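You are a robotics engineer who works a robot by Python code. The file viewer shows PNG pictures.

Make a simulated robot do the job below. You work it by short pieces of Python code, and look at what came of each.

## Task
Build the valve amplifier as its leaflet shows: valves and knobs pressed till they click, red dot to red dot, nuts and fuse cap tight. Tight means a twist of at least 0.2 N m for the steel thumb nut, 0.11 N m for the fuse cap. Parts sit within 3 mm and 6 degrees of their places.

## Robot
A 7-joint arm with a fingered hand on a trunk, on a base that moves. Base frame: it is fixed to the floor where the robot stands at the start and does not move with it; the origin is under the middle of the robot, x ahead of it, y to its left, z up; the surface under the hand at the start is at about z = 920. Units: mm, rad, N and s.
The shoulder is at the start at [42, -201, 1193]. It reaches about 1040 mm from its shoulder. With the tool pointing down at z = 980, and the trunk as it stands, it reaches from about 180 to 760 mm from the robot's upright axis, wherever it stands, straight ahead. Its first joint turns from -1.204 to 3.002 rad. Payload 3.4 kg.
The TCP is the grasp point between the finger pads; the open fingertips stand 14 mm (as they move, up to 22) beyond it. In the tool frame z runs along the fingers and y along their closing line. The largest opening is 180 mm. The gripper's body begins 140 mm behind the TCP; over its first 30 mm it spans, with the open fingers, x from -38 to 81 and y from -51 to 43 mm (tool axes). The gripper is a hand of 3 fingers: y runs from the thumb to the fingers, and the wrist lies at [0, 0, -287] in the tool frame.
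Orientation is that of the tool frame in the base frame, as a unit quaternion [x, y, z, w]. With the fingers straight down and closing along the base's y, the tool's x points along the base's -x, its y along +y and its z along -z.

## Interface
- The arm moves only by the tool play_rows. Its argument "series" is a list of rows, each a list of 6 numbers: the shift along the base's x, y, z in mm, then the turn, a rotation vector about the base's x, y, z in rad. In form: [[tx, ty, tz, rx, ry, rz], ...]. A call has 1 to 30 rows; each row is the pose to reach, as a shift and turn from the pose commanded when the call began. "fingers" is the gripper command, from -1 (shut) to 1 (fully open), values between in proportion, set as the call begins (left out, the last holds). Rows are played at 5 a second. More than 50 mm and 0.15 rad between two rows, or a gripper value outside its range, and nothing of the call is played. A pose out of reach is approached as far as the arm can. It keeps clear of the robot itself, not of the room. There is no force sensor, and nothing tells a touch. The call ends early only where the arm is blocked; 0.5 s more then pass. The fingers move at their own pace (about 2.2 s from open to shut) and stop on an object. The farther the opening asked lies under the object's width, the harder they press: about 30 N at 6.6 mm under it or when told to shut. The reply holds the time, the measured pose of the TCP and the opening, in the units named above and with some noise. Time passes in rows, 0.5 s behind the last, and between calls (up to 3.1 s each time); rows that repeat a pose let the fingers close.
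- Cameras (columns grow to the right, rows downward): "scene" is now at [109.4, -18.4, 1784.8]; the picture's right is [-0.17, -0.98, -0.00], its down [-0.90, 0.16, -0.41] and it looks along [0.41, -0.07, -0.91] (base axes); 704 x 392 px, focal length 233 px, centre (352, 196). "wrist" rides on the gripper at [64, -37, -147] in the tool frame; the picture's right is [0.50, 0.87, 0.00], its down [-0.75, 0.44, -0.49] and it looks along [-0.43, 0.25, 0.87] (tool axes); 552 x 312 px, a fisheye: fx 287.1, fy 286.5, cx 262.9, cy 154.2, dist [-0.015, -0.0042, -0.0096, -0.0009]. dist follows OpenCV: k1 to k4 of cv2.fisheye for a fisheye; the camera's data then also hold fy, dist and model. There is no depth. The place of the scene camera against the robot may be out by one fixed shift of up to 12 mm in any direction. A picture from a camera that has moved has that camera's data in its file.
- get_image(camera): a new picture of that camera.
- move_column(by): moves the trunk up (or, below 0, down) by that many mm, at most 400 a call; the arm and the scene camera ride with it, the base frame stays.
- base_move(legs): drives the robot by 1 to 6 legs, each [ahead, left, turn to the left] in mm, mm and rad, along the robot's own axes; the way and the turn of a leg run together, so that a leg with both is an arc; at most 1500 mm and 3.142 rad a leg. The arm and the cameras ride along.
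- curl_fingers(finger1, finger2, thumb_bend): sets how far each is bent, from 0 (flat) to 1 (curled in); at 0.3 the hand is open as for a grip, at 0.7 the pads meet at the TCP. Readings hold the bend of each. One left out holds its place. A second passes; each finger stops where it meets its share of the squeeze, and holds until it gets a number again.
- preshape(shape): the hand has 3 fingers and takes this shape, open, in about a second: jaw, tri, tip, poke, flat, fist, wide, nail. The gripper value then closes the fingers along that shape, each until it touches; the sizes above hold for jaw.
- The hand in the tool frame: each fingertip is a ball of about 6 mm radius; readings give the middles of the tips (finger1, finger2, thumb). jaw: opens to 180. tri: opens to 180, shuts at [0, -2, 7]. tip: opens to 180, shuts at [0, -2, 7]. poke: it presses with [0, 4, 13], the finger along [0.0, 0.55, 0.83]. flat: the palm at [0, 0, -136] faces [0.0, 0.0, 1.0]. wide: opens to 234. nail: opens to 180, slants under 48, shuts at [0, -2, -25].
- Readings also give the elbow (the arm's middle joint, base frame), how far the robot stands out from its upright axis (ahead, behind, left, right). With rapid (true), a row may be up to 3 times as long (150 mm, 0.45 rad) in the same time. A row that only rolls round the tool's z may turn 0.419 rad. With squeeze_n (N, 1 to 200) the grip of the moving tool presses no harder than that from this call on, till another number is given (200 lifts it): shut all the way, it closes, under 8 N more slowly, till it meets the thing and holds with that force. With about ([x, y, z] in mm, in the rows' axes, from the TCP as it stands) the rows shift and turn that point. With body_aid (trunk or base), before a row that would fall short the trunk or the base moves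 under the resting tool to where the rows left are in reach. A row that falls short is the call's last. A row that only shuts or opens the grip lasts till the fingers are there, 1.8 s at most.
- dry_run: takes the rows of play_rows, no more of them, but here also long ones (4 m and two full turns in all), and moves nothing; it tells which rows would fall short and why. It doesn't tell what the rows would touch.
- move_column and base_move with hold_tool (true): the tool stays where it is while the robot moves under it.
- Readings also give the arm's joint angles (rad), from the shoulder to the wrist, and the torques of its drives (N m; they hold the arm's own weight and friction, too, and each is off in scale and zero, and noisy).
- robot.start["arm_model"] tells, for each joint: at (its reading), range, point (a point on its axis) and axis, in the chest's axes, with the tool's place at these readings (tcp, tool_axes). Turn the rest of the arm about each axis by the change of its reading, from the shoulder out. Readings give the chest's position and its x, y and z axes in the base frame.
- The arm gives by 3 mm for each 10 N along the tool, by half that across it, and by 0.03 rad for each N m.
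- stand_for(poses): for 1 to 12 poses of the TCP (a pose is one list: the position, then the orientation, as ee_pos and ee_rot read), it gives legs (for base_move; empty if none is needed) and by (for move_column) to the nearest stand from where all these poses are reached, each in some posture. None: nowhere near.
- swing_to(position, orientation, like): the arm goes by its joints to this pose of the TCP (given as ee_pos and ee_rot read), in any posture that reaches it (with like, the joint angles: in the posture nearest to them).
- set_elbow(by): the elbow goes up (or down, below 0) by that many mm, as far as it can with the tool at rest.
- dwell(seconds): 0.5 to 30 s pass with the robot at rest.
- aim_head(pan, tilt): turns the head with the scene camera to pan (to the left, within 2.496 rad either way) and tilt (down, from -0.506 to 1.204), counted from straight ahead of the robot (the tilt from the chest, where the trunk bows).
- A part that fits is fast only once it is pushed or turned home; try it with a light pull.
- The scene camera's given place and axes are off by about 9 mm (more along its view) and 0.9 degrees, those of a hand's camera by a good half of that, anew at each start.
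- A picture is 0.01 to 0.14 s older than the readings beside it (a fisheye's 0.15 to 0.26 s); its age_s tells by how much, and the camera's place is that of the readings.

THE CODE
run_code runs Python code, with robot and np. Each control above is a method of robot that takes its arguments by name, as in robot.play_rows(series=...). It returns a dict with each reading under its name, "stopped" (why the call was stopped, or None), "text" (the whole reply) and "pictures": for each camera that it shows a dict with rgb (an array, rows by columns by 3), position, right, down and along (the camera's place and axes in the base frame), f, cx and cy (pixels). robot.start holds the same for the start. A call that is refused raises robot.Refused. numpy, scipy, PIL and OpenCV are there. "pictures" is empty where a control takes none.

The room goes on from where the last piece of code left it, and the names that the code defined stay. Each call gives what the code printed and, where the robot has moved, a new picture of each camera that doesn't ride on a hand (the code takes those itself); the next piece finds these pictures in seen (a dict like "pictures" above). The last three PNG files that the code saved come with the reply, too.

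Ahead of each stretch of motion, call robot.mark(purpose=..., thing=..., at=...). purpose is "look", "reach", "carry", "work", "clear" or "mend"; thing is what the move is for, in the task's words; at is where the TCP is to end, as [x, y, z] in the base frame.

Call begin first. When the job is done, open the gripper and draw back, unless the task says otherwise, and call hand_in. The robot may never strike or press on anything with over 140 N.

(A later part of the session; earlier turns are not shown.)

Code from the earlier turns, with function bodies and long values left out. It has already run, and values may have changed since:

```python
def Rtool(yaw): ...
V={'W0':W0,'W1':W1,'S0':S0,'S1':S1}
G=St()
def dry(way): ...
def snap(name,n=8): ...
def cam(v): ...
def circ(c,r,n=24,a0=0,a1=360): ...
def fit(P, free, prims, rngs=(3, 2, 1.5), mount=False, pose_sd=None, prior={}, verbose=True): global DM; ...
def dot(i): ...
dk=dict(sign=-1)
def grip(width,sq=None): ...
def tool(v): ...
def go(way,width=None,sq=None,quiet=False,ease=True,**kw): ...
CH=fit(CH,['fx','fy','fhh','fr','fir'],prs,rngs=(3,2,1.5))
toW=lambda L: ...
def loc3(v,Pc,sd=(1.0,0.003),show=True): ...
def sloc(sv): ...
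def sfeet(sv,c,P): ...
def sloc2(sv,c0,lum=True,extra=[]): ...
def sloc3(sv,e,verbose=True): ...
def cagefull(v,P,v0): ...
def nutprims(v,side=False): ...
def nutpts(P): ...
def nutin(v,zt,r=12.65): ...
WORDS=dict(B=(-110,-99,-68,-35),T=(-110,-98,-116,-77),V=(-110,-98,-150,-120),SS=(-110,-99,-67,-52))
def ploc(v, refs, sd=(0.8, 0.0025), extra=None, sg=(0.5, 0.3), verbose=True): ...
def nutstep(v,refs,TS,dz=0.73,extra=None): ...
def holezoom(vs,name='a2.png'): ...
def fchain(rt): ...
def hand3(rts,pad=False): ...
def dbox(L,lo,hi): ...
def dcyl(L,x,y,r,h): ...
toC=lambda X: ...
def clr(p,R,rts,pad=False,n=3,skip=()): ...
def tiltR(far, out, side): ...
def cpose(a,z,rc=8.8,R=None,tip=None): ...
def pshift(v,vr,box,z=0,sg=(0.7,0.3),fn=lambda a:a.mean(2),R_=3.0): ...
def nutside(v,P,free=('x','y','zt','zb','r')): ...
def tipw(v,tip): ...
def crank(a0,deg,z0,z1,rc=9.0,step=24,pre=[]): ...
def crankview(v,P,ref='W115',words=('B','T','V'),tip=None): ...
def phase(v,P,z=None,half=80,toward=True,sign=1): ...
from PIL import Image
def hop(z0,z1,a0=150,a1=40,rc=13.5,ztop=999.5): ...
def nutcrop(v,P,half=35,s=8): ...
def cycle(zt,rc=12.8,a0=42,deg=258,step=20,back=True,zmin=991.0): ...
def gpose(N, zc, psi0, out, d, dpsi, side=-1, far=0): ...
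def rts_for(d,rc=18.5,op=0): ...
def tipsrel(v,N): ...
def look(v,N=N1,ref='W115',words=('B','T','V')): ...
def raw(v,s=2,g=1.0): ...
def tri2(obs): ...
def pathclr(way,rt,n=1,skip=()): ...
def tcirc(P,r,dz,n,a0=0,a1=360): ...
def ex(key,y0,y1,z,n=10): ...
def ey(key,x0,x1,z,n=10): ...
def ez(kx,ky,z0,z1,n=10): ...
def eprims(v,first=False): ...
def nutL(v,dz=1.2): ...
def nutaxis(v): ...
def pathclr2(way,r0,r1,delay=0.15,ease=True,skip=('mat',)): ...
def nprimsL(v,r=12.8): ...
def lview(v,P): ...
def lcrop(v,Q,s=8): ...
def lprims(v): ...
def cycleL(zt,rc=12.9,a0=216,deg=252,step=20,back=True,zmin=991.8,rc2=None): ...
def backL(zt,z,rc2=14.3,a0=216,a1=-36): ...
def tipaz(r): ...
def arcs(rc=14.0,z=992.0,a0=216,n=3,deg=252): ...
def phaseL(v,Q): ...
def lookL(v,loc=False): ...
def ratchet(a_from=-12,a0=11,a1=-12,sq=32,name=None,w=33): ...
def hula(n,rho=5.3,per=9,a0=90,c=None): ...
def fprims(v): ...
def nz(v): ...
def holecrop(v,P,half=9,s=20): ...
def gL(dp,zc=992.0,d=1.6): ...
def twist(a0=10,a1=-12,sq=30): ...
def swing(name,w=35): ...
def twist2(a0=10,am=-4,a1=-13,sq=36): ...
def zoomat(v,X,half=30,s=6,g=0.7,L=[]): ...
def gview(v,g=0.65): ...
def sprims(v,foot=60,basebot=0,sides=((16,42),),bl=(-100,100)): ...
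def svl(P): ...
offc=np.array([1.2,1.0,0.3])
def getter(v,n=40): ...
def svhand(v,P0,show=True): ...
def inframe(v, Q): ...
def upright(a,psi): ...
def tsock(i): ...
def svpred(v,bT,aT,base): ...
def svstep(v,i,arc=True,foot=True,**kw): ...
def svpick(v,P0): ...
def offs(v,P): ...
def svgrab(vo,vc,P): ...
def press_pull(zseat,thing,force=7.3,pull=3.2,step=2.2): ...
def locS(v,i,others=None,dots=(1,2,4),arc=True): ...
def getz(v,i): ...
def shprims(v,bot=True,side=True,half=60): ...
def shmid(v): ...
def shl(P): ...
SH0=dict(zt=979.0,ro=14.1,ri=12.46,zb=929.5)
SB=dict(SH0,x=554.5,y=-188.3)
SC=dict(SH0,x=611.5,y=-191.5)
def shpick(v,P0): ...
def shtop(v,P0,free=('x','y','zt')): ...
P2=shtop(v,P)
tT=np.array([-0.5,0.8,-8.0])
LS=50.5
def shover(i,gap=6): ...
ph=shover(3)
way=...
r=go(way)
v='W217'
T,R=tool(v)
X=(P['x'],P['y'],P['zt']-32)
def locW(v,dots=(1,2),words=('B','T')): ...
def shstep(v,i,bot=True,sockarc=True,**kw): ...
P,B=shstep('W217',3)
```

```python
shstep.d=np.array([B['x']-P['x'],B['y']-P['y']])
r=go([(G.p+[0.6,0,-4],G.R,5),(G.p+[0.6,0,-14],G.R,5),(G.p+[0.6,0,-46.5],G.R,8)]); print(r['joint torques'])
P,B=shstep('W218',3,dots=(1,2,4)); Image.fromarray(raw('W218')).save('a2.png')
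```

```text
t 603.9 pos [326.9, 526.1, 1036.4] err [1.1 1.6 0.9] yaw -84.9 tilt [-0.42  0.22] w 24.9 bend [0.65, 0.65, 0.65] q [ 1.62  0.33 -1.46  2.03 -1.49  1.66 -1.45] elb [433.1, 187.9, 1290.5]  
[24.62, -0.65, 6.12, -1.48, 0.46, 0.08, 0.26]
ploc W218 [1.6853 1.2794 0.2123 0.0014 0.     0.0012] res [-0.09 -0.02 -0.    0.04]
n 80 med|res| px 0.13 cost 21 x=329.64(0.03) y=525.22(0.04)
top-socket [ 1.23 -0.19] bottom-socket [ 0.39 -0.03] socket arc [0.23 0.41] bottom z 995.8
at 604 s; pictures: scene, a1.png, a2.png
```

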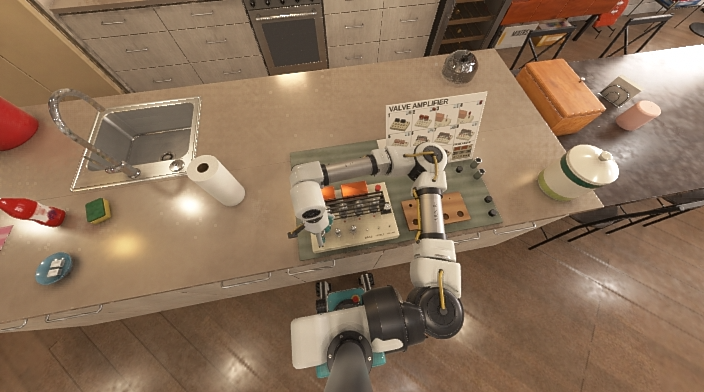

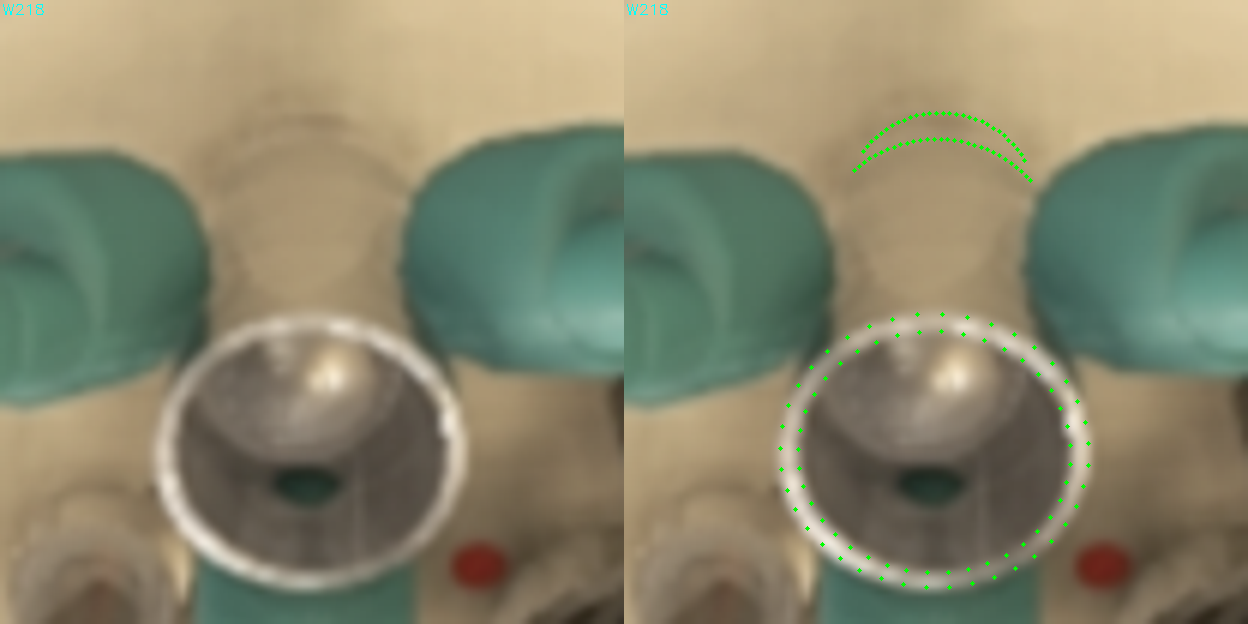

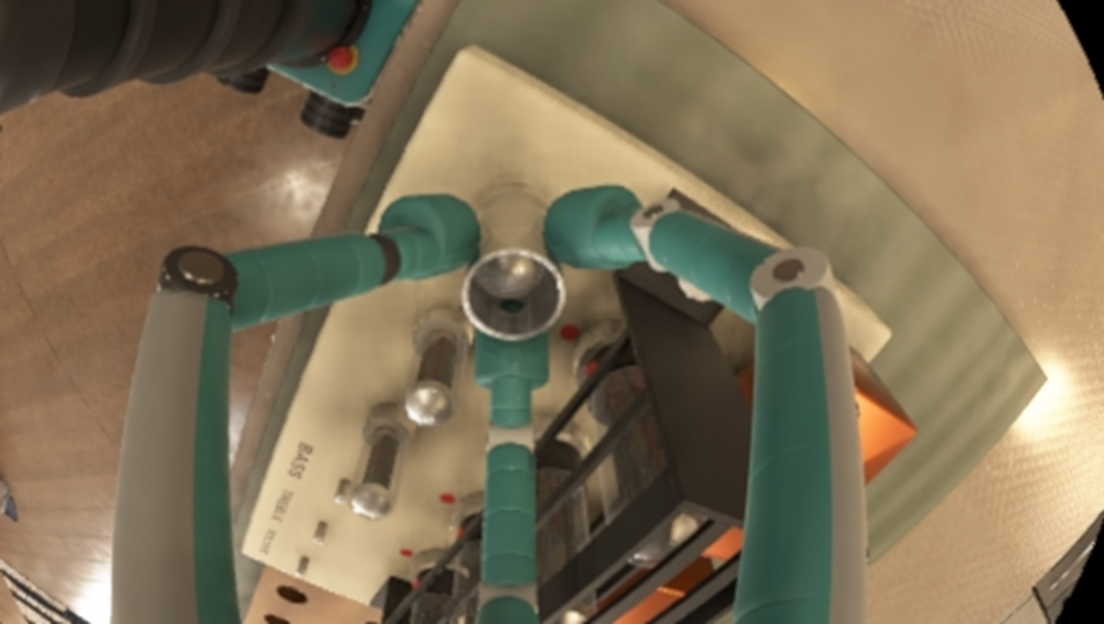

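```python
r=go([(G.p+[-0.3,0,-10],G.R,2.0)]); print(r['joint torques']); e=r['ee_pos'][2]-G.p[2]
P,B=shstep('W219',3,dots=(1,2,4),sockarc=False)
def shz(v,P): 
    Pz=shtop(v,P); c=cam(v); print('top below camera',round(c['position'][2]-Pz['zt'],1),'top z',round(Pz['zt'],1)); return Pz
shz('W218',dict(P,zt=P['zt']+10)); shz('W219',P);
```

```text
t 605.9 pos [326.5, 525.2, 1026.2] err [1.  0.7 0.7] yaw -84.9 tilt [-0.42  0.22] w 24.8 bend [0.65, 0.65, 0.65] q [ 1.61  0.33 -1.47  2.04 -1.51  1.65 -1.45] elb [429.6, 187.3, 1286.5]  
[24.49, -0.61, 6.64, -0.68, 0.64, 0.12, 0.18]
ploc W219 [ 0.1439  2.4796  0.5051  0.0008 -0.0009  0.0003] res [-0.05 -0.03  0.   -0.02]
n 80 med|res| px 0.22 cost 26 x=328.06(0.03) y=526.11(0.04)
top-socket [-0.35  0.71] bottom-socket [-1.32  1.11] bottom z 984.2
n 80 med|res| px 0.15 cost 19 x=329.51(0.08) y=525.41(0.11) zt=1046.82(0.26)
top below camera 138.7 top z 1046.8
n 80 med|res| px 0.21 cost 25 x=327.99(0.08) y=526.21(0.12) zt=1034.96(0.27)
top below camera 139.0 top z 1035.0
at 606 s; pictures: scene, a1.png
```

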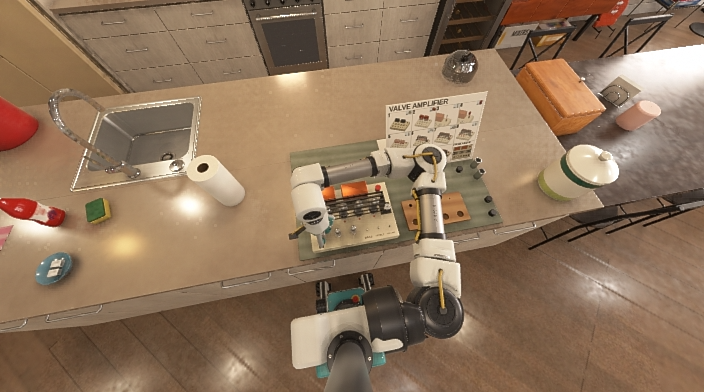

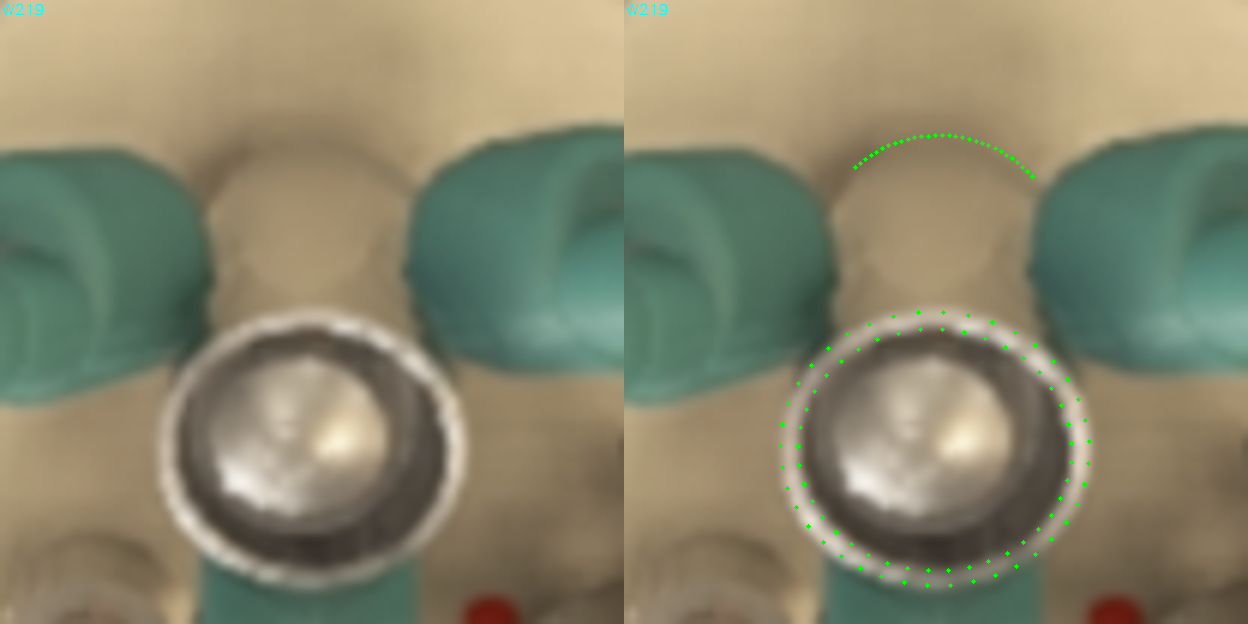

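```python
r=go([(G.p+[0,0,-8],G.R,2.2)]); print(r['joint torques'])
P,B=shstep('W220',3,dots=(1,2,4),sockarc=False,bot=False); shz('W220',P);
```

```text
t 607.2 pos [326.8, 525.2, 1021.3] err [1.3 0.7 3.8] yaw -84.9 tilt [-0.25  0.23] w 25.1 bend [0.65, 0.65, 0.65] q [ 1.6   0.34 -1.48  2.04 -1.52  1.65 -1.45] elb [429.5, 187.9, 1278.3]  
[21.98, -0.3, 4.06, -0.84, 0.32, 0.08, 0.08]
ploc W220 [ 1.9349  1.2538  0.0042  0.001  -0.0018  0.0017] res [-0.02 -0.06 -0.01  0.02]
n 80 med|res| px 0.26 cost 36 x=328.83(0.04) y=524.45(0.04)
top-socket [ 0.43 -0.95] bottom z 979.4
n 80 med|res| px 0.20 cost 23 x=328.43(0.08) y=525.06(0.12) zt=1031.33(0.26)
top below camera 137.8 top z 1031.3
at 607 s; pictures: scene, a1.png
```

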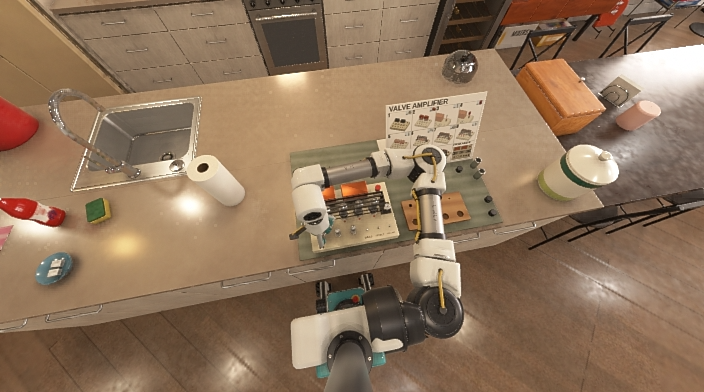

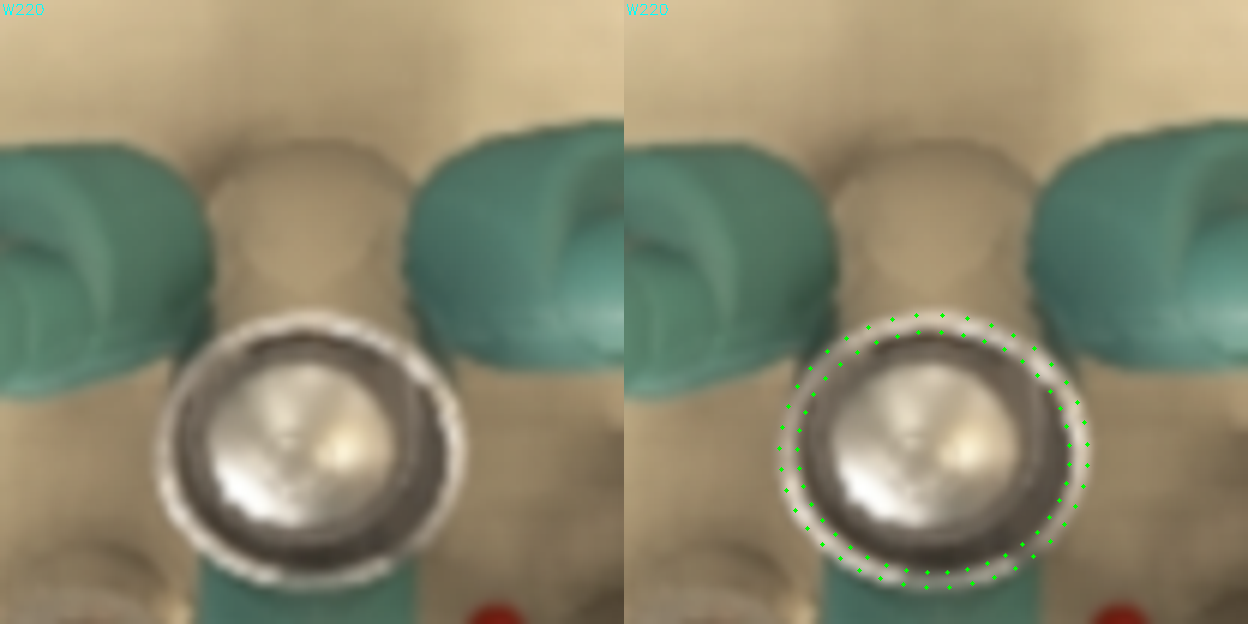

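```python
p0=G.p.copy(); robot.mark(purpose='clear',thing='shield',at=[float(x) for x in p0+[0,0,40]])
r=go([(p0+[0,0,3],G.R),(p0+[0,0,3.5],G.R),(p0+[0,0,13],G.R),(p0+[-1,-1,41],G.R,14)],width=42,ease=False)
robot.mark(purpose='reach',thing='shield',at=[554.5,-188.3,975.0])
way=[((312,450,1075),268),((325,215,1072),228),((440,0,1060),185),((546,-178,1032),149),((553.3,-189.3,1002),147,16)]
pathclr(way,28,skip=('mat',)); dry(way)
r=go(way,width=42,sq=10)
P=shpick('W221',SB); print(offs('W221',P)); Image.fromarray(raw('W221')).save('a2.png')
```

```text
t 608.9 pos [326.4, 524.6, 1058.4] err [ 1.9  1.1 -0.1] yaw -84.9 tilt [-0.25  0.23] w 43.6 bend [0.61, 0.61, 0.6] q [ 1.65  0.33 -1.43  2.03 -1.45  1.69 -1.46] elb [434.1, 187.9, 1298.4]  
25 [('cage', 24.1), ('cage', 29.4), ('cage', 25.9), ('cage', 22.9), ('cage', 20.4), ('cage', 18.6), ('cage', 17.6), ('cage', 46.6), ('chassis', 82.3), ('chassis', 97.4), ('chassis', 121.1), ('cage', 147.2), ('chassis', 175.5), ('chassis', 205.6), ('chassis', 236.8), ('chassis', 270.4), ('chassis', 306.1), ('chassis', 343.4), ('chassis', 381.8), ('chassis', 384.0), ('chassis', 386.5), ('chassis', 388.4), ('chassis', 388.7), ('chassis', 388.7), ('chassis', 388.8)]
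25 every row is in reach
fingertips at the last pose, as now bent (base frame): [[566.0, -212.0, 995.0], [527.0, -187.0, 995.0], [569.0, -165.0, 995.0]]
t 614.8 pos [555.3, -187.4, 1001.3] err [ 2.   1.9 -0.7] yaw 147.1 tilt [0.06 0.22] w 43.6 bend [0.61, 0.61, 0.6] q [ 1.53  1.31 -1.4   0.92 -1.65  1.64 -1.33] elb [205.0, -95.4, 1271.8]  
n 80 med|res| px 0.17 cost 21 x=553.29(0.15) y=-185.93(0.05) zt=981.74(0.36)
TCP [ 552.9 -187.6 1002.5] shield in tool [-0.55 -1.55 20.77]
[1.03488572 1.94702994 0.        ]
at 615 s; pictures: scene, a1.png, a2.png
```

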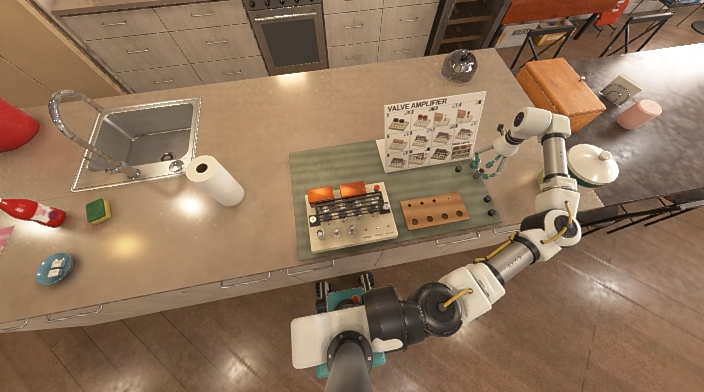

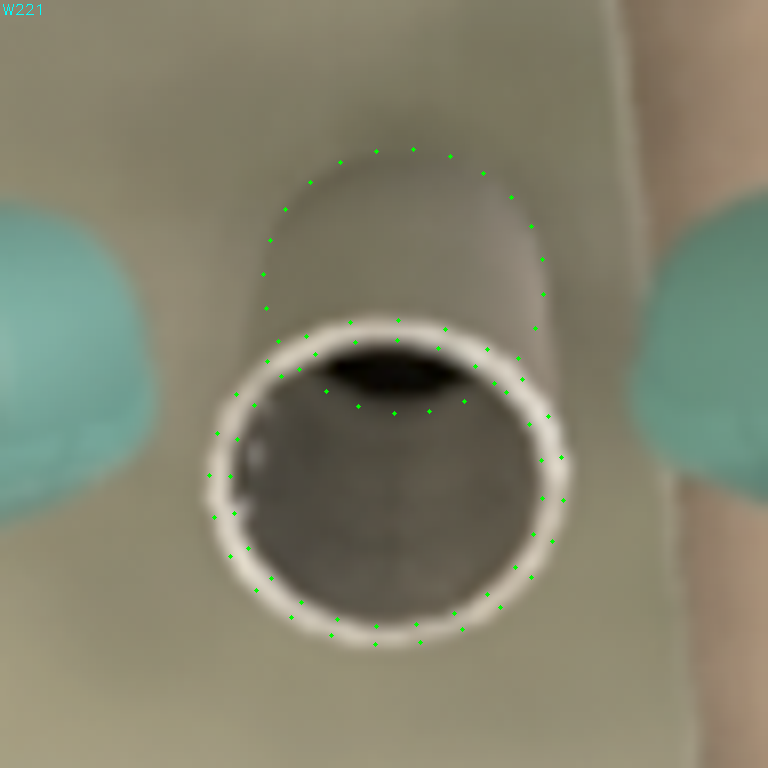

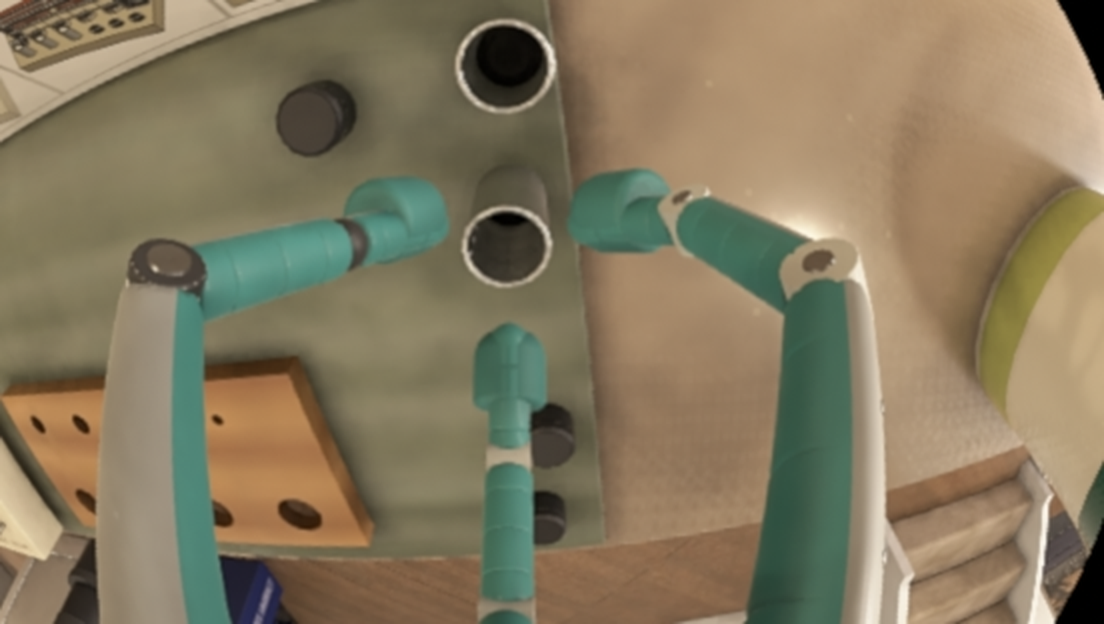

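```python
def shgrab(vh,vo,vc,P,zg=974.8):
    d=offs(vh,P); p=G.p+d; r=go([(p+[0,0,-9],G.R,10),((p[0],p[1],zg),G.R,9)])
    P=shpick(vo,P); d=offs(vo,P); print(d)
    if np.linalg.norm(d)>1.7: r=go([(G.p+0.75*d,G.R)],ease=False)
    r=grip(10,10); print(r['fingertips']); snap(vc); T,R=tool(vc); P2=shtop(vc,P); t=R.inv().apply([P2['x']-T[0],P2['y']-T[1],P2['zt']-T[2]]); print(t.round(2))
    X=(P['x'],P['y'],960); Image.fromarray(np.hstack([zoomat(vo,X,48,7,g=0.55),zoomat(vc,X,48,7,g=0.55,L=shl(P2))])).save('a1.png'); return t
t=shgrab('W221','W222','W223',P)
```

```text
t 616.0 pos [556.6, -186.1, 974.4] err [ 2.3  1.3 -0.4] yaw 147.1 tilt [0.03 0.11] w 43.6 bend [0.61, 0.61, 0.6] q [ 1.47  1.31 -1.41  0.92 -1.63  1.59 -1.32] elb [207.4, -100.4, 1264.6]  
n 77 med|res| px 0.15 cost 16 x=554.26(0.14) y=-187.24(0.04) zt=979.37(0.27)
TCP [ 555.5 -186.6  975.1] shield in tool [-0.69  1.2  -4.3 ]
[-0.56200344 -0.36231278  0.        ]
t 617.2 pos [556.7, -186.2, 974.4] err [ 2.4  1.2 -0.4] yaw 147.1 tilt [0.06 0.22] w 28.4 bend [0.65, 0.65, 0.64] q [ 1.47  1.31 -1.4   0.92 -1.63  1.59 -1.32] elb [207.4, -100.4, 1264.6]  
[[16.7, 7.7, 6.7], [-16.3, 8.9, 5.9], [-0.4, -17.4, 6.2]]
n 80 med|res| px 0.16 cost 23 x=555.08(0.14) y=-187.42(0.04) zt=982.35(0.26)
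[-0.02  0.86 -7.33]
at 617 s; pictures: scene, a1.png
```

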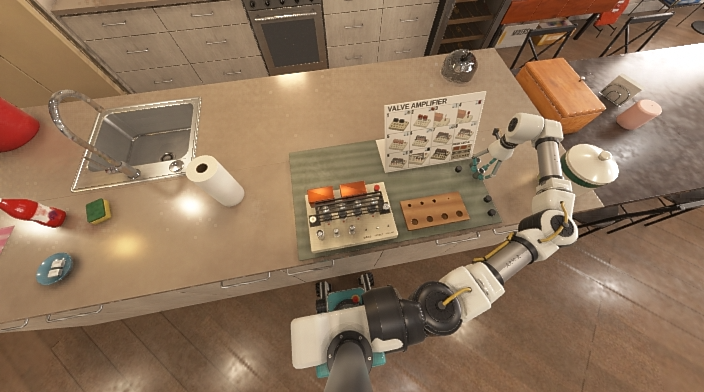

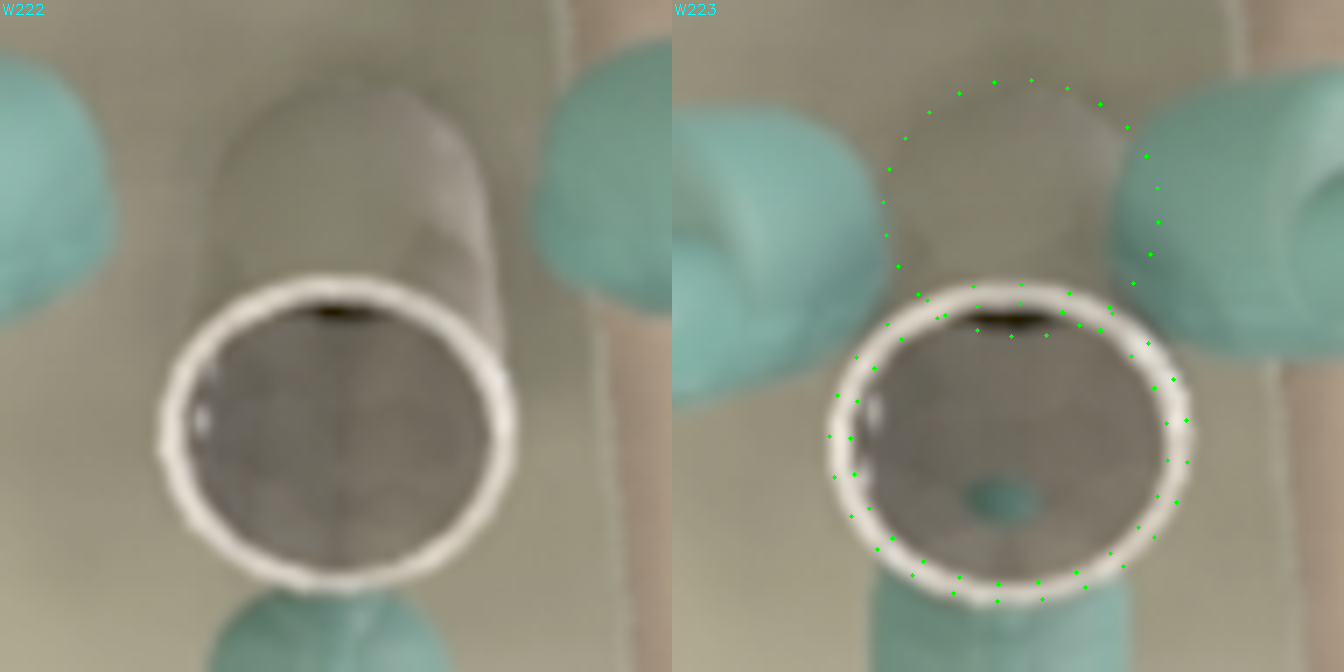

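```python
tT=np.array([-0.5,0.9,-7.2]); ph=shover(2)+[0.8,0,0]; print(ph)
way=[(G.p+[0,0,14],G.R,14),(G.p+[-6,6,60],G.R,47),((440,10,1085),190,48),((335,200,1100),238,48),(ph+[-4,-45,16],273,48),(ph,275,24)]
pathclr(way,19,skip=('mat',)); dry(way)
robot.mark(purpose='carry',thing='shield',at=[float(ph[0]),float(ph[1]),1022.0])
r=go(way); print(r['fingertips']); shstep.d=np.array([-0.5,0.5])
P,B=shstep('W224',2,dots=(1,)); Image.fromarray(raw('W224')).save('a2.png'); shz('W224',P);
```

```text
[ 331.10449831  464.75212904 1082.8       ]
24 [('chassis', 386.5), ('chassis', 391.7), ('chassis', 358.1), ('chassis', 325.8), ('chassis', 295.1), ('chassis', 266.2), ('chassis', 239.6), ('cage', 214.2), ('cage', 184.5), ('cage', 158.9), ('cage', 136.4), ('cage', 119.1), ('cage', 93.0), ('cage', 61.0), ('cage', 28.6), ('cage', 27.6), ('cage', 28.5), ('cage', 29.8), ('cage', 31.5), ('cage', 24.8), ('cage', 20.2), ('cage', 19.3), ('cage', 19.3), ('cage', 19.3)]
24 every row is in reach
fingertips at the last pose, as now bent (base frame): [[339.0, 483.0, 1077.0], [343.0, 451.0, 1077.0], [315.0, 464.0, 1077.0]]
t 622.8 pos [333.2, 465.2, 1082.4] err [ 2.1  0.4 -0.4] yaw -85.0 tilt [-0.42  0.23] w 27.2 bend [0.65, 0.65, 0.64] q [ 1.68  0.5  -1.39  2.11 -1.38  1.72 -1.52] elb [413.8, 126.6, 1311.1]  
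[[15.0, 8.9, 5.5], [-16.4, 8.7, 6.6], [-0.4, -17.4, 6.2]]
ploc W224 [ 1.4008  1.8738  1.2847  0.0003 -0.002   0.0015] res [-0.02 -0.01 -0.02 -0.02]
n 80 med|res| px 0.14 cost 24 x=333.97(0.03) y=466.69(0.04)
top-socket [0.33 1.06] bottom-socket [0.09 1.75] socket arc [ 0.27 -2.72] bottom z 1040.6
n 80 med|res| px 0.16 cost 22 x=334.09(0.08) y=466.50(0.12) zt=1090.68(0.26)
top below camera 140.4 top z 1090.7
at 623 s; pictures: scene, a1.png, a2.png
```

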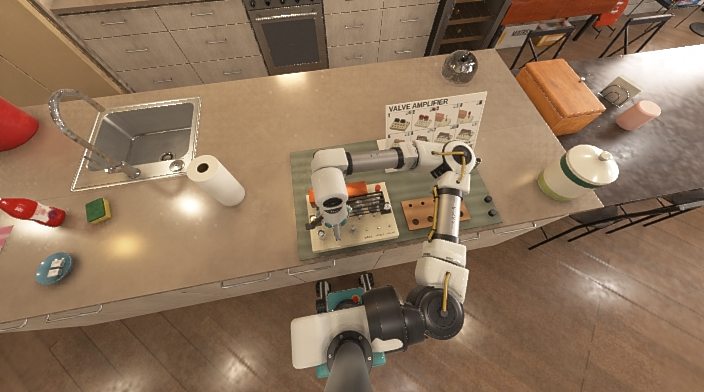

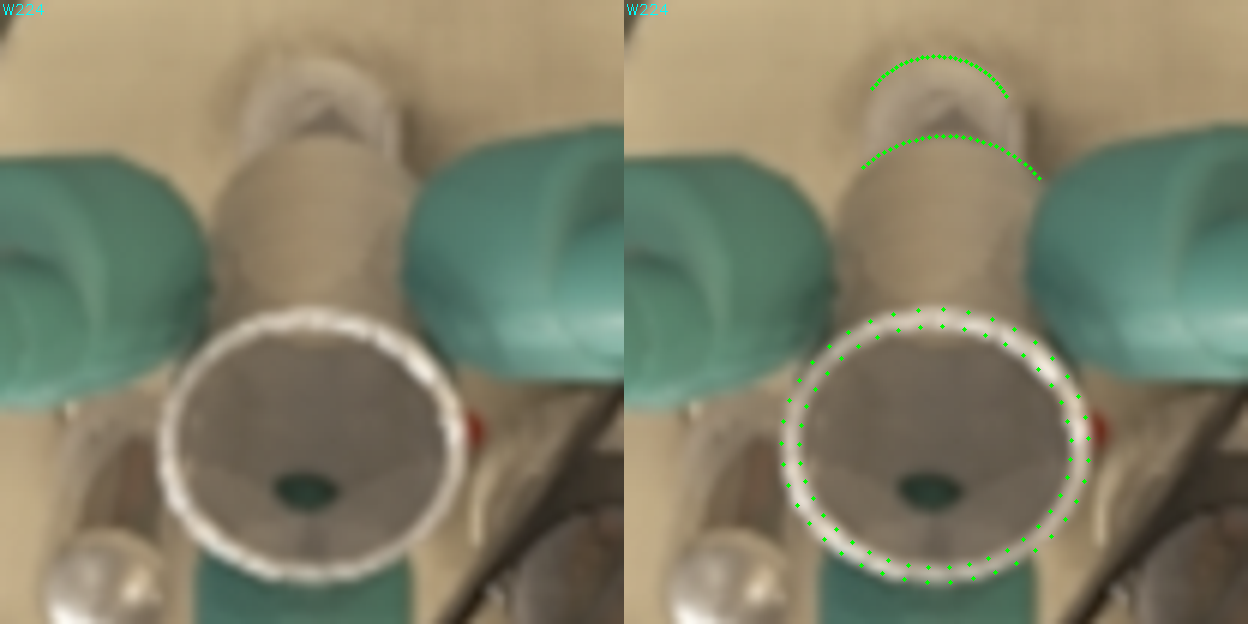

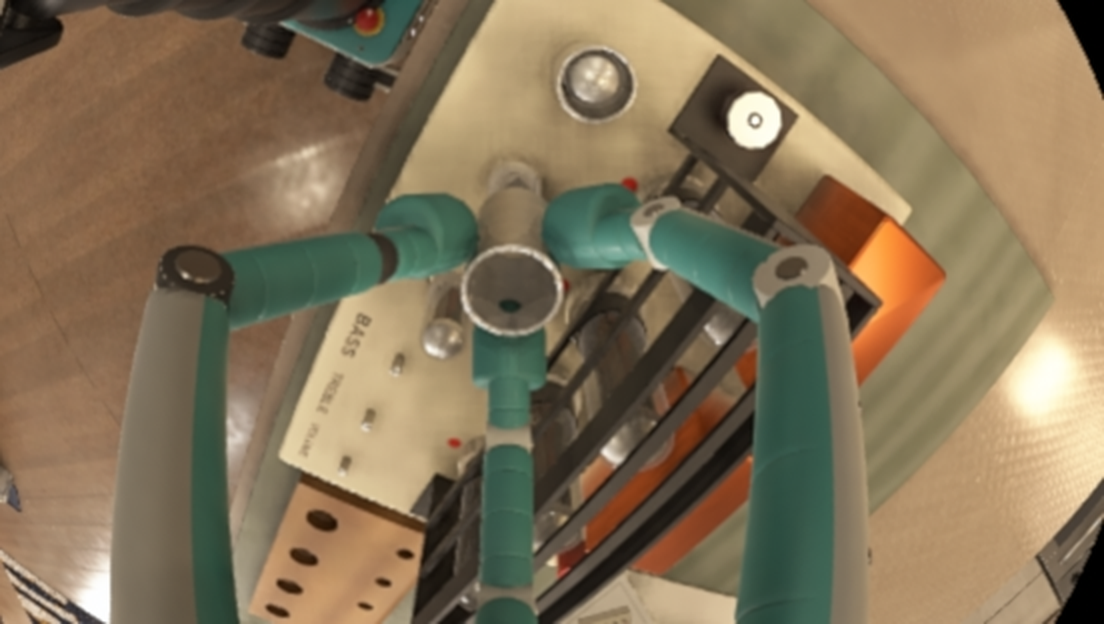

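```python
shstep.d=np.array([B['x']-P['x'],B['y']-P['y']]); d=np.array([-0.2,-1.4,0])
r=go([(G.p+d+[0,0,-4],G.R,5),(G.p+d+[0,0,-14],G.R,5),(G.p+d+[0,0,-47],G.R,8)]); print(r['joint torques'])
P,B=shstep('W225',2,dots=(1,3),sockarc=False)
```

```text
t 624.9 pos [331.5, 464.7, 1035.5] err [ 0.6  1.3 -0.3] yaw -85.0 tilt [-0.34  0.31] w 27.2 bend [0.65, 0.65, 0.64] q [ 1.61  0.51 -1.44  2.14 -1.48  1.67 -1.52] elb [411.3, 122.0, 1283.8]  
[22.98, -0.07, 5.32, -0.97, 0.56, 0.12, 0.05]
ploc W225 [ 1.3448  1.575   0.9749  0.0011 -0.001   0.0006] res [-0.06 -0.03  0.    0.01]
n 80 med|res| px 0.21 cost 30 x=332.96(0.03) y=464.54(0.04)
top-socket [-0.69 -1.09] bottom-socket [-1.34  1.2 ] bottom z 994.1
at 625 s; pictures: scene, a1.png
```

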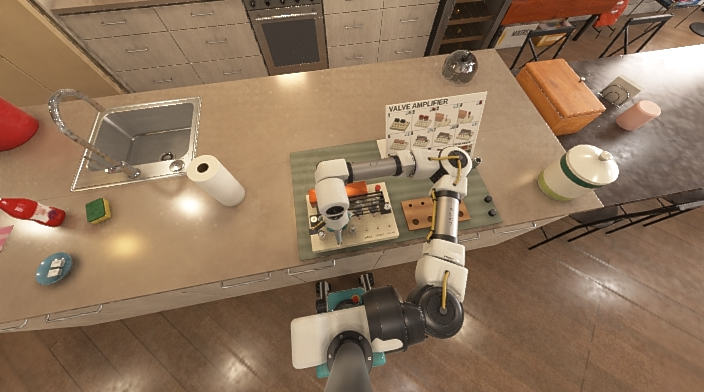

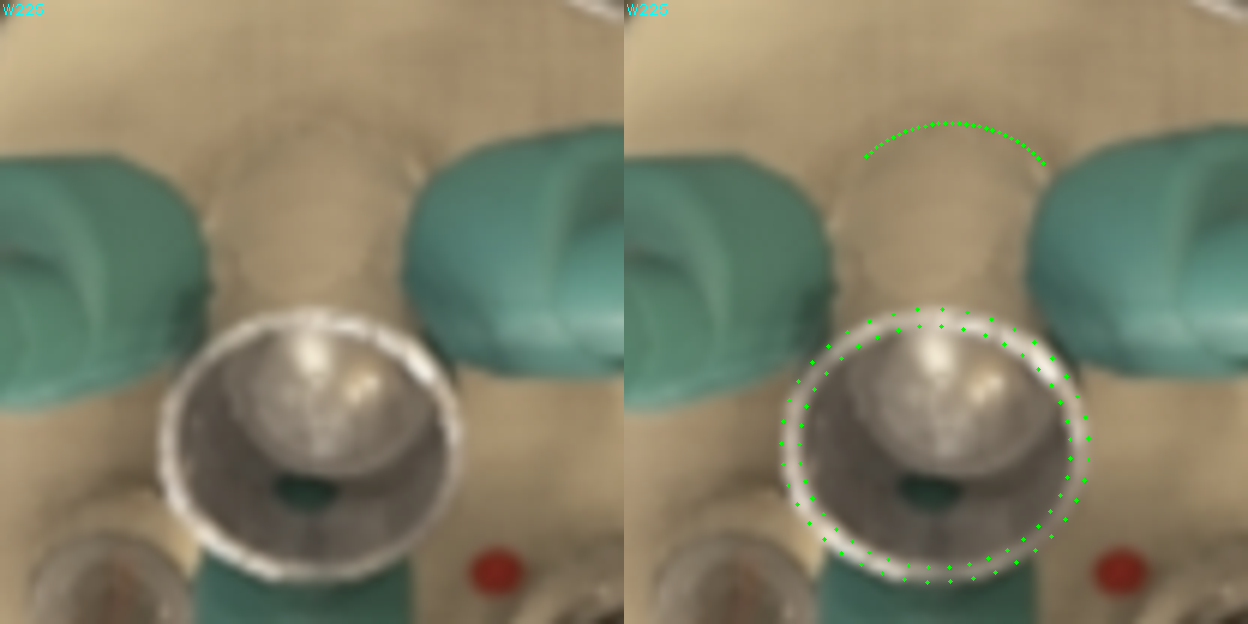

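```python
r=go([(G.p+[0.8,0.5,-0.5],G.R),(G.p+[0.8,0.5,-9.5],G.R,2.0)]); print(r['joint torques']); e=r['ee_pos'][2]-G.p[2]
P,B=shstep('W226',2,dots=(1,3),sockarc=False,bot=False); Pz=shz('W226',P)
if e<2 and Pz['zt']<1037.5:
    r=go([(G.p+[0,0,-7.3],G.R,2.4)]); print(r['joint torques']); P,B=shstep('W227',2,dots=(1,3),sockarc=False,bot=False); Pz=shz('W227',P)
```

```text
t 626.6 pos [331.9, 465.4, 1025.6] err [ 0.2  1.5 -0.7] yaw -85.0 tilt [-0.34  0.31] w 27.6 bend [0.65, 0.65, 0.64] q [ 1.6   0.51 -1.46  2.14 -1.5   1.66 -1.52] elb [413.2, 123.2, 1277.1]  
[22.57, -0.77, 5.73, -0.75, 0.57, 0.08, 0.29]
ploc W226 [ 2.6892  1.1749 -0.1265  0.0021 -0.0006  0.0021] res [-0.07  0.02  0.03 -0.02]
n 80 med|res| px 0.20 cost 29 x=334.99(0.04) y=465.16(0.04)
top-socket [ 1.35 -0.47] bottom z 983.8
n 80 med|res| px 0.17 cost 25 x=335.20(0.08) y=464.82(0.12) zt=1033.51(0.27)
top below camera 140.8 top z 1033.5
t 627.9 pos [331.5, 464.1, 1021.8] err [-0.2  0.2  2.8] yaw -85.0 tilt [-0.34  0.31] w 28.5 bend [0.65, 0.65, 0.64] q [ 1.59  0.51 -1.46  2.15 -1.51  1.66 -1.52] elb [412.7, 121.0, 1279.9]  
[20.56, -1.11, 4.31, -1.18, -0.01, 0.07, 0.24]
ploc W227 [ 2.5911  1.5851  0.4855  0.0013 -0.0009  0.0021] res [-0.06 -0.01  0.02  0.  ]
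n 80 med|res| px 0.18 cost 30 x=333.45(0.04) y=464.29(0.04)
top-socket [-0.2  -1.34] bottom z 980.1
n 80 med|res| px 0.18 cost 28 x=333.31(0.08) y=464.51(0.12) zt=1031.14(0.27)
top below camera 139.5 top z 1031.1
at 628 s; pictures: scene, a1.png
```

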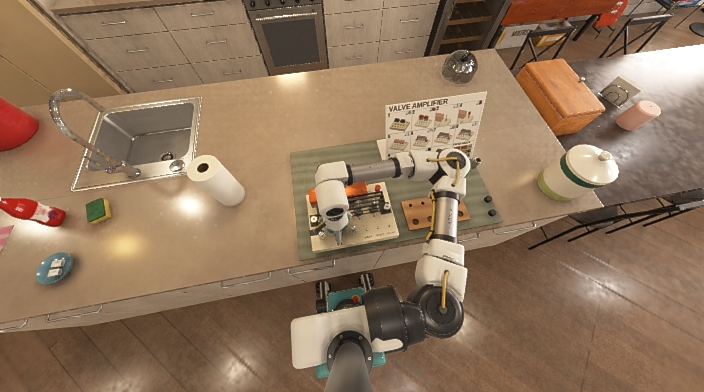

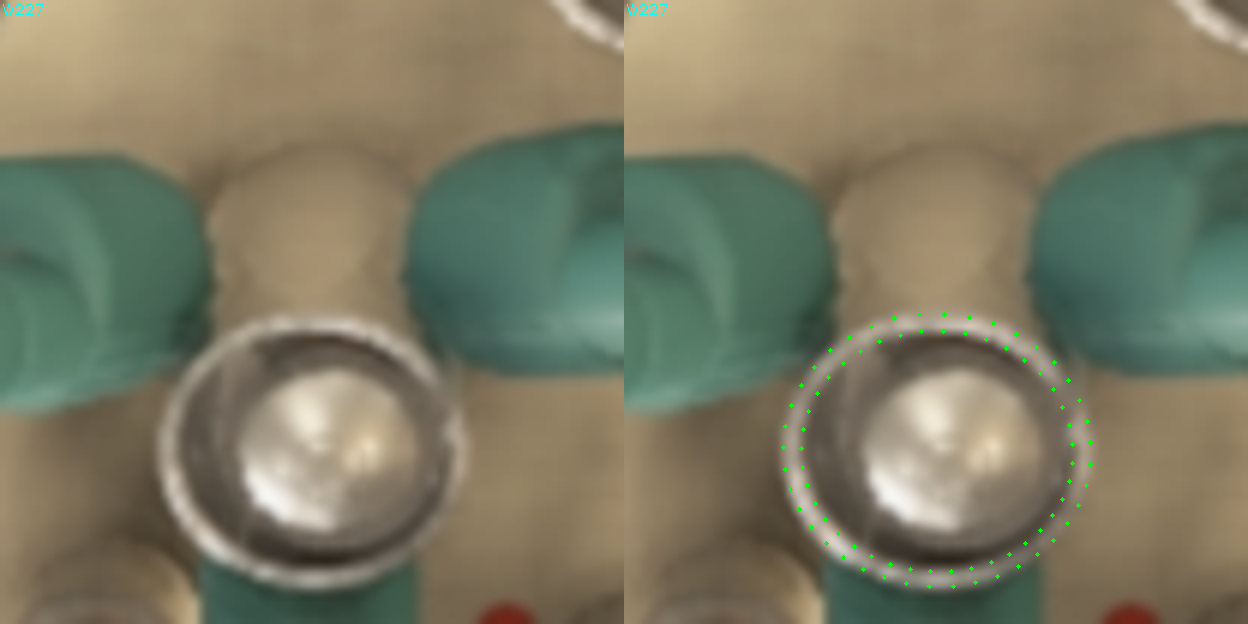

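```python
Pc=fit(dict(SC,zt=981),['x','y'],shprims('W221'),rngs=(6,4,2,1.5)); 
p0=G.p.copy(); robot.mark(purpose='clear',thing='shield',at=[float(x) for x in p0+[0,0,40]])
r=go([(p0+[0,0,2.5],G.R),(p0+[0,0,3],G.R),(p0+[0,0,13],G.R),(p0+[-1,-1,41],G.R,14)],width=42,ease=False)
robot.mark(purpose='reach',thing='shield',at=[611.5,-190.5,975.0])
way=[((318,400,1075),268),((328,215,1072),232),((465,5,1060),188),((603,-180,1032),149),((610.3,-191.0,1002),147,16)]
pathclr(way,28,skip=('mat',)); dry(way)
r=go(way,width=42,sq=10)
P=shpick('W228',SC); print(offs('W228',P)); Image.fromarray(raw('W228')).save('a2.png')
```

```text
n 80 med|res| px 0.15 cost 25 x=610.41(0.03) y=-188.94(0.04)
t 629.6 pos [332.9, 464.3, 1058.8] err [ 2.2  1.4 -1.2] yaw -85.0 tilt [-0.49  0.14] w 41.7 bend [0.61, 0.61, 0.61] q [ 1.64  0.51 -1.41  2.13 -1.43  1.7  -1.52] elb [414.3, 126.0, 1296.0]  
25 [('cage', 20.6), ('cage', 27.8), ('cage', 23.9), ('cage', 20.6), ('cage', 17.9), ('cage', 16.1), ('cage', 42.8), ('cage', 81.0), ('chassis', 97.5), ('cage', 118.4), ('cage', 144.5), ('chassis', 174.0), ('chassis', 203.2), ('chassis', 230.2), ('chassis', 259.1), ('chassis', 289.7), ('chassis', 321.6), ('chassis', 355.7), ('chassis', 392.1), ('chassis', 394.6), ('chassis', 397.3), ('chassis', 399.8), ('chassis', 400.4), ('chassis', 400.4), ('chassis', 400.4)]
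25 every row is in reach
fingertips at the last pose, as now bent (base frame): [[624.0, -213.0, 995.0], [584.0, -188.0, 995.0], [626.0, -167.0, 995.0]]
t 635.6 pos [611.8, -190.3, 1001.7] err [ 1.5  0.7 -0.3] yaw 147.0 tilt [0.28 0.15] w 41.7 bend [0.61, 0.61, 0.61] q [ 1.57  1.11 -1.41  0.6  -1.69  1.63 -1.44] elb [271.8, -62.1, 1274.3]  
n 80 med|res| px 0.18 cost 21 x=610.30(0.15) y=-190.36(0.04) zt=981.73(0.36)
TCP [ 609.8 -191.1 1002.6] shield in tool [-0.05 -0.79 20.92]
[1.13871799 1.01259972 0.        ]
at 636 s; pictures: scene, a1.png, a2.png
```

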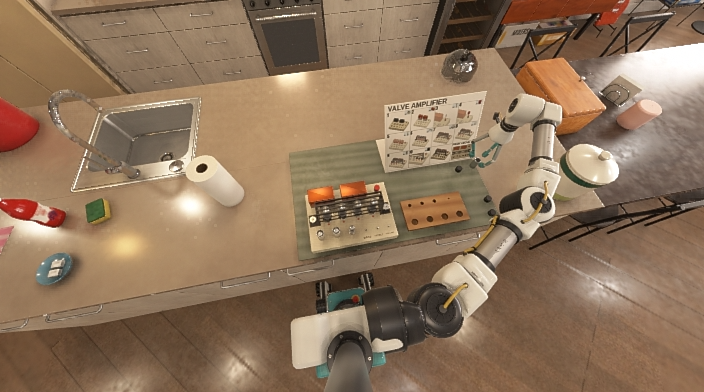

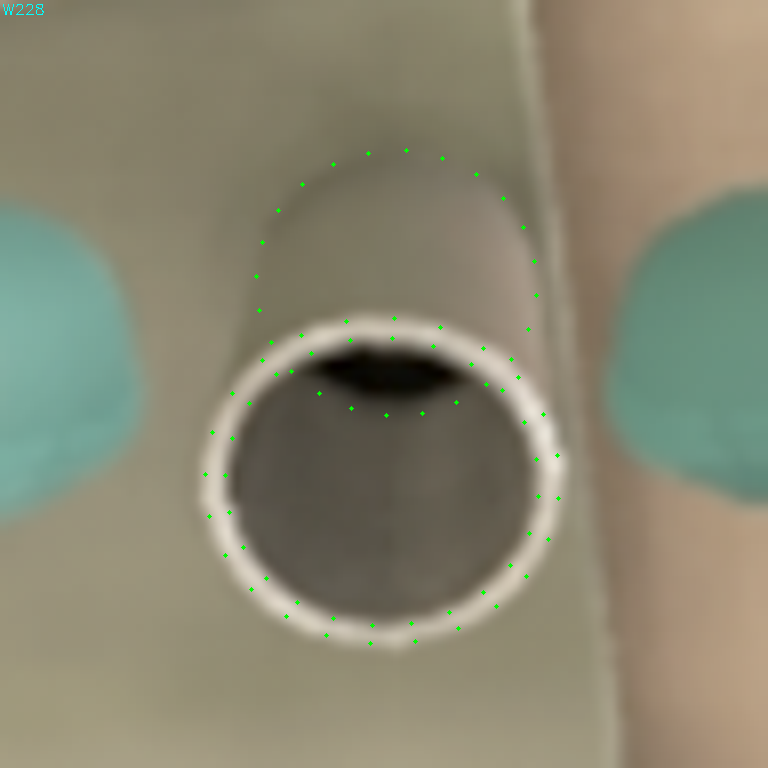

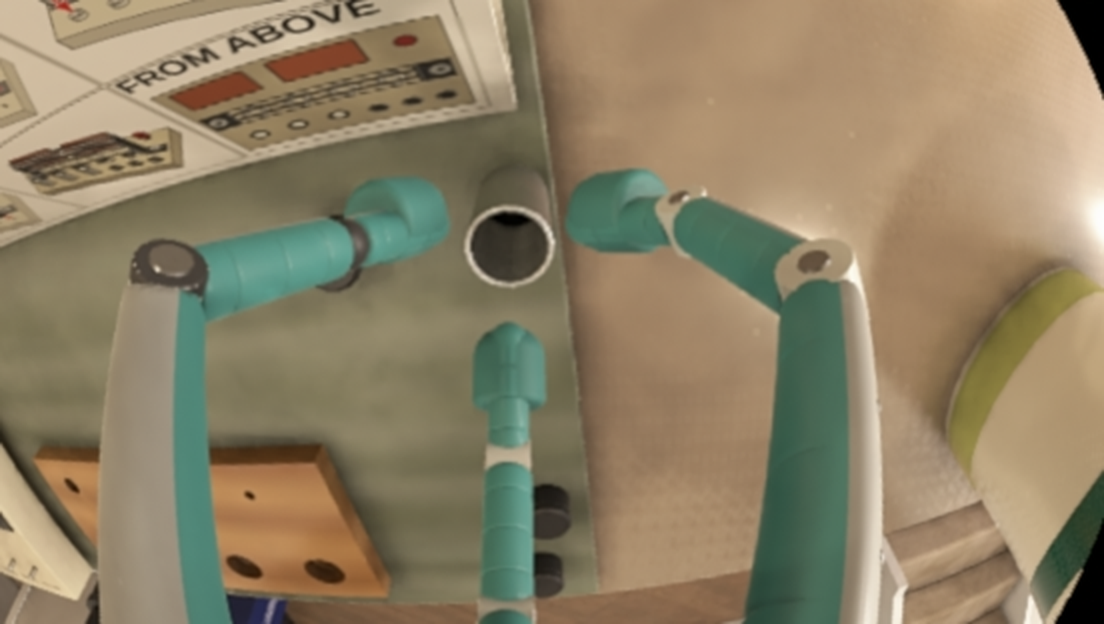

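```python
t=shgrab('W228','W229','W230',P)
assert abs(t[0])<2.5 and abs(t[1])<3 and -11<t[2]<-4 and 20<G.r['width']<32
tT=np.array([-0.5,0.9,t[2]]); ph=shover(1)+[0.8,-0.6,0]; print(ph)
way=[(G.p+[0,0,14],G.R,14),(G.p+[-8,6,60],G.R,47),((470,10,1085),193,48),((338,200,1100),245,48),(ph+[-4,-42,15],273,48),(ph,275,24)]
pathclr(way,19,skip=('mat',)); dry(way)
robot.mark(purpose='carry',thing='shield',at=[float(ph[0]),float(ph[1]),1022.0])
r=go(way); print(r['fingertips']); shstep.d=np.array([-0.4,0.6])
P,B=shstep('W231',1,dots=(4,),words=('T','V')); Image.fromarray(raw('W231')).save('a2.png'); shz('W231',P);
```

```text
t 636.9 pos [612.0, -189.8, 975.9] err [0.6 0.2 1.1] yaw 147.1 tilt [0.28 0.15] w 41.7 bend [0.61, 0.61, 0.61] q [ 1.51  1.12 -1.4   0.61 -1.67  1.59 -1.44] elb [271.0, -58.5, 1265.1]  
n 78 med|res| px 0.14 cost 15 x=612.23(0.13) y=-189.90(0.04) zt=979.97(0.27)
TCP [ 610.8 -189.6  976. ] shield in tool [ 1.35 -0.51 -3.92]
[ 2.05850102 -0.03840835  0.        ]
t 637.5 pos [613.4, -188.8, 973.9] err [ 0.4  1.2 -0.9] yaw 147.1 tilt [0.28 0.15] w 41.7 bend [0.61, 0.61, 0.61] q [ 1.51  1.11 -1.4   0.6  -1.67  1.59 -1.44] elb [270.1, -60.0, 1263.1]  
t 638.8 pos [613.4, -188.9, 973.9] err [ 0.4  1.1 -0.9] yaw 147.1 tilt [0.28 0.15] w 27.8 bend [0.65, 0.65, 0.64] q [ 1.51  1.11 -1.4   0.6  -1.67  1.59 -1.44] elb [270.1, -60.0, 1263.1]  
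[[14.1, 9.1, 5.8], [-15.0, 8.7, 6.9], [-0.4, -18.3, 6.3]]
n 80 med|res| px 0.17 cost 18 x=611.37(0.13) y=-186.52(0.04) zt=982.79(0.26)
[-0.72 -1.37 -6.99]
[ 336.34444353  404.38137554 1083.00502464]
25 [('chassis', 399.4), ('chassis', 400.9), ('chassis', 402.4), ('chassis', 365.4), ('chassis', 331.2), ('chassis', 299.6), ('chassis', 269.9), ('chassis', 242.6), ('cage', 217.1), ('cage', 191.5), ('cage', 167.4), ('cage', 145.9), ('cage', 127.4), ('cage', 114.8), ('cage', 83.4), ('cage', 56.8), ('cage', 28.3), ('cage', 28.0), ('cage', 29.2), ('cage', 30.9), ('cage', 24.6), ('cage', 20.3), ('cage', 19.4), ('cage', 19.4), ('cage', 19.4)]
25 every row is in reach
fingertips at the last pose, as now bent (base frame): [[345.0, 421.0, 1077.0], [348.0, 391.0, 1076.0], [320.0, 404.0, 1077.0]]
t 644.7 pos [338.4, 406.5, 1083.1] err [2.1 2.1 0.1] yaw -85.2 tilt [-0.41  0.06] w 27.5 bend [0.66, 0.66, 0.64] q [ 1.69  0.68 -1.39  2.19 -1.36  1.73 -1.62] elb [380.7, 61.7, 1311.6]  
[[14.9, 8.2, 5.7], [-15.0, 7.0, 6.2], [0.0, -19.0, 5.4]]
ploc W231 [ 1.6025  1.2737  0.2297  0.0011 -0.0013  0.0005] res [ 0.02 -0.   -0.01  0.  ]
n 79 med|res| px 0.21 cost 31 x=335.48(0.04) y=406.61(0.04)
top-socket [-3.4   0.75] bottom-socket [-1.81  2.  ] socket arc [0.55 0.02] bottom z 1040.5
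n 79 med|res| px 0.19 cost 32 x=335.38(0.08) y=406.80(0.13) zt=1091.37(0.27)
top below camera 139.8 top z 1091.4
at 645 s; pictures: scene, a1.png, a2.png
```

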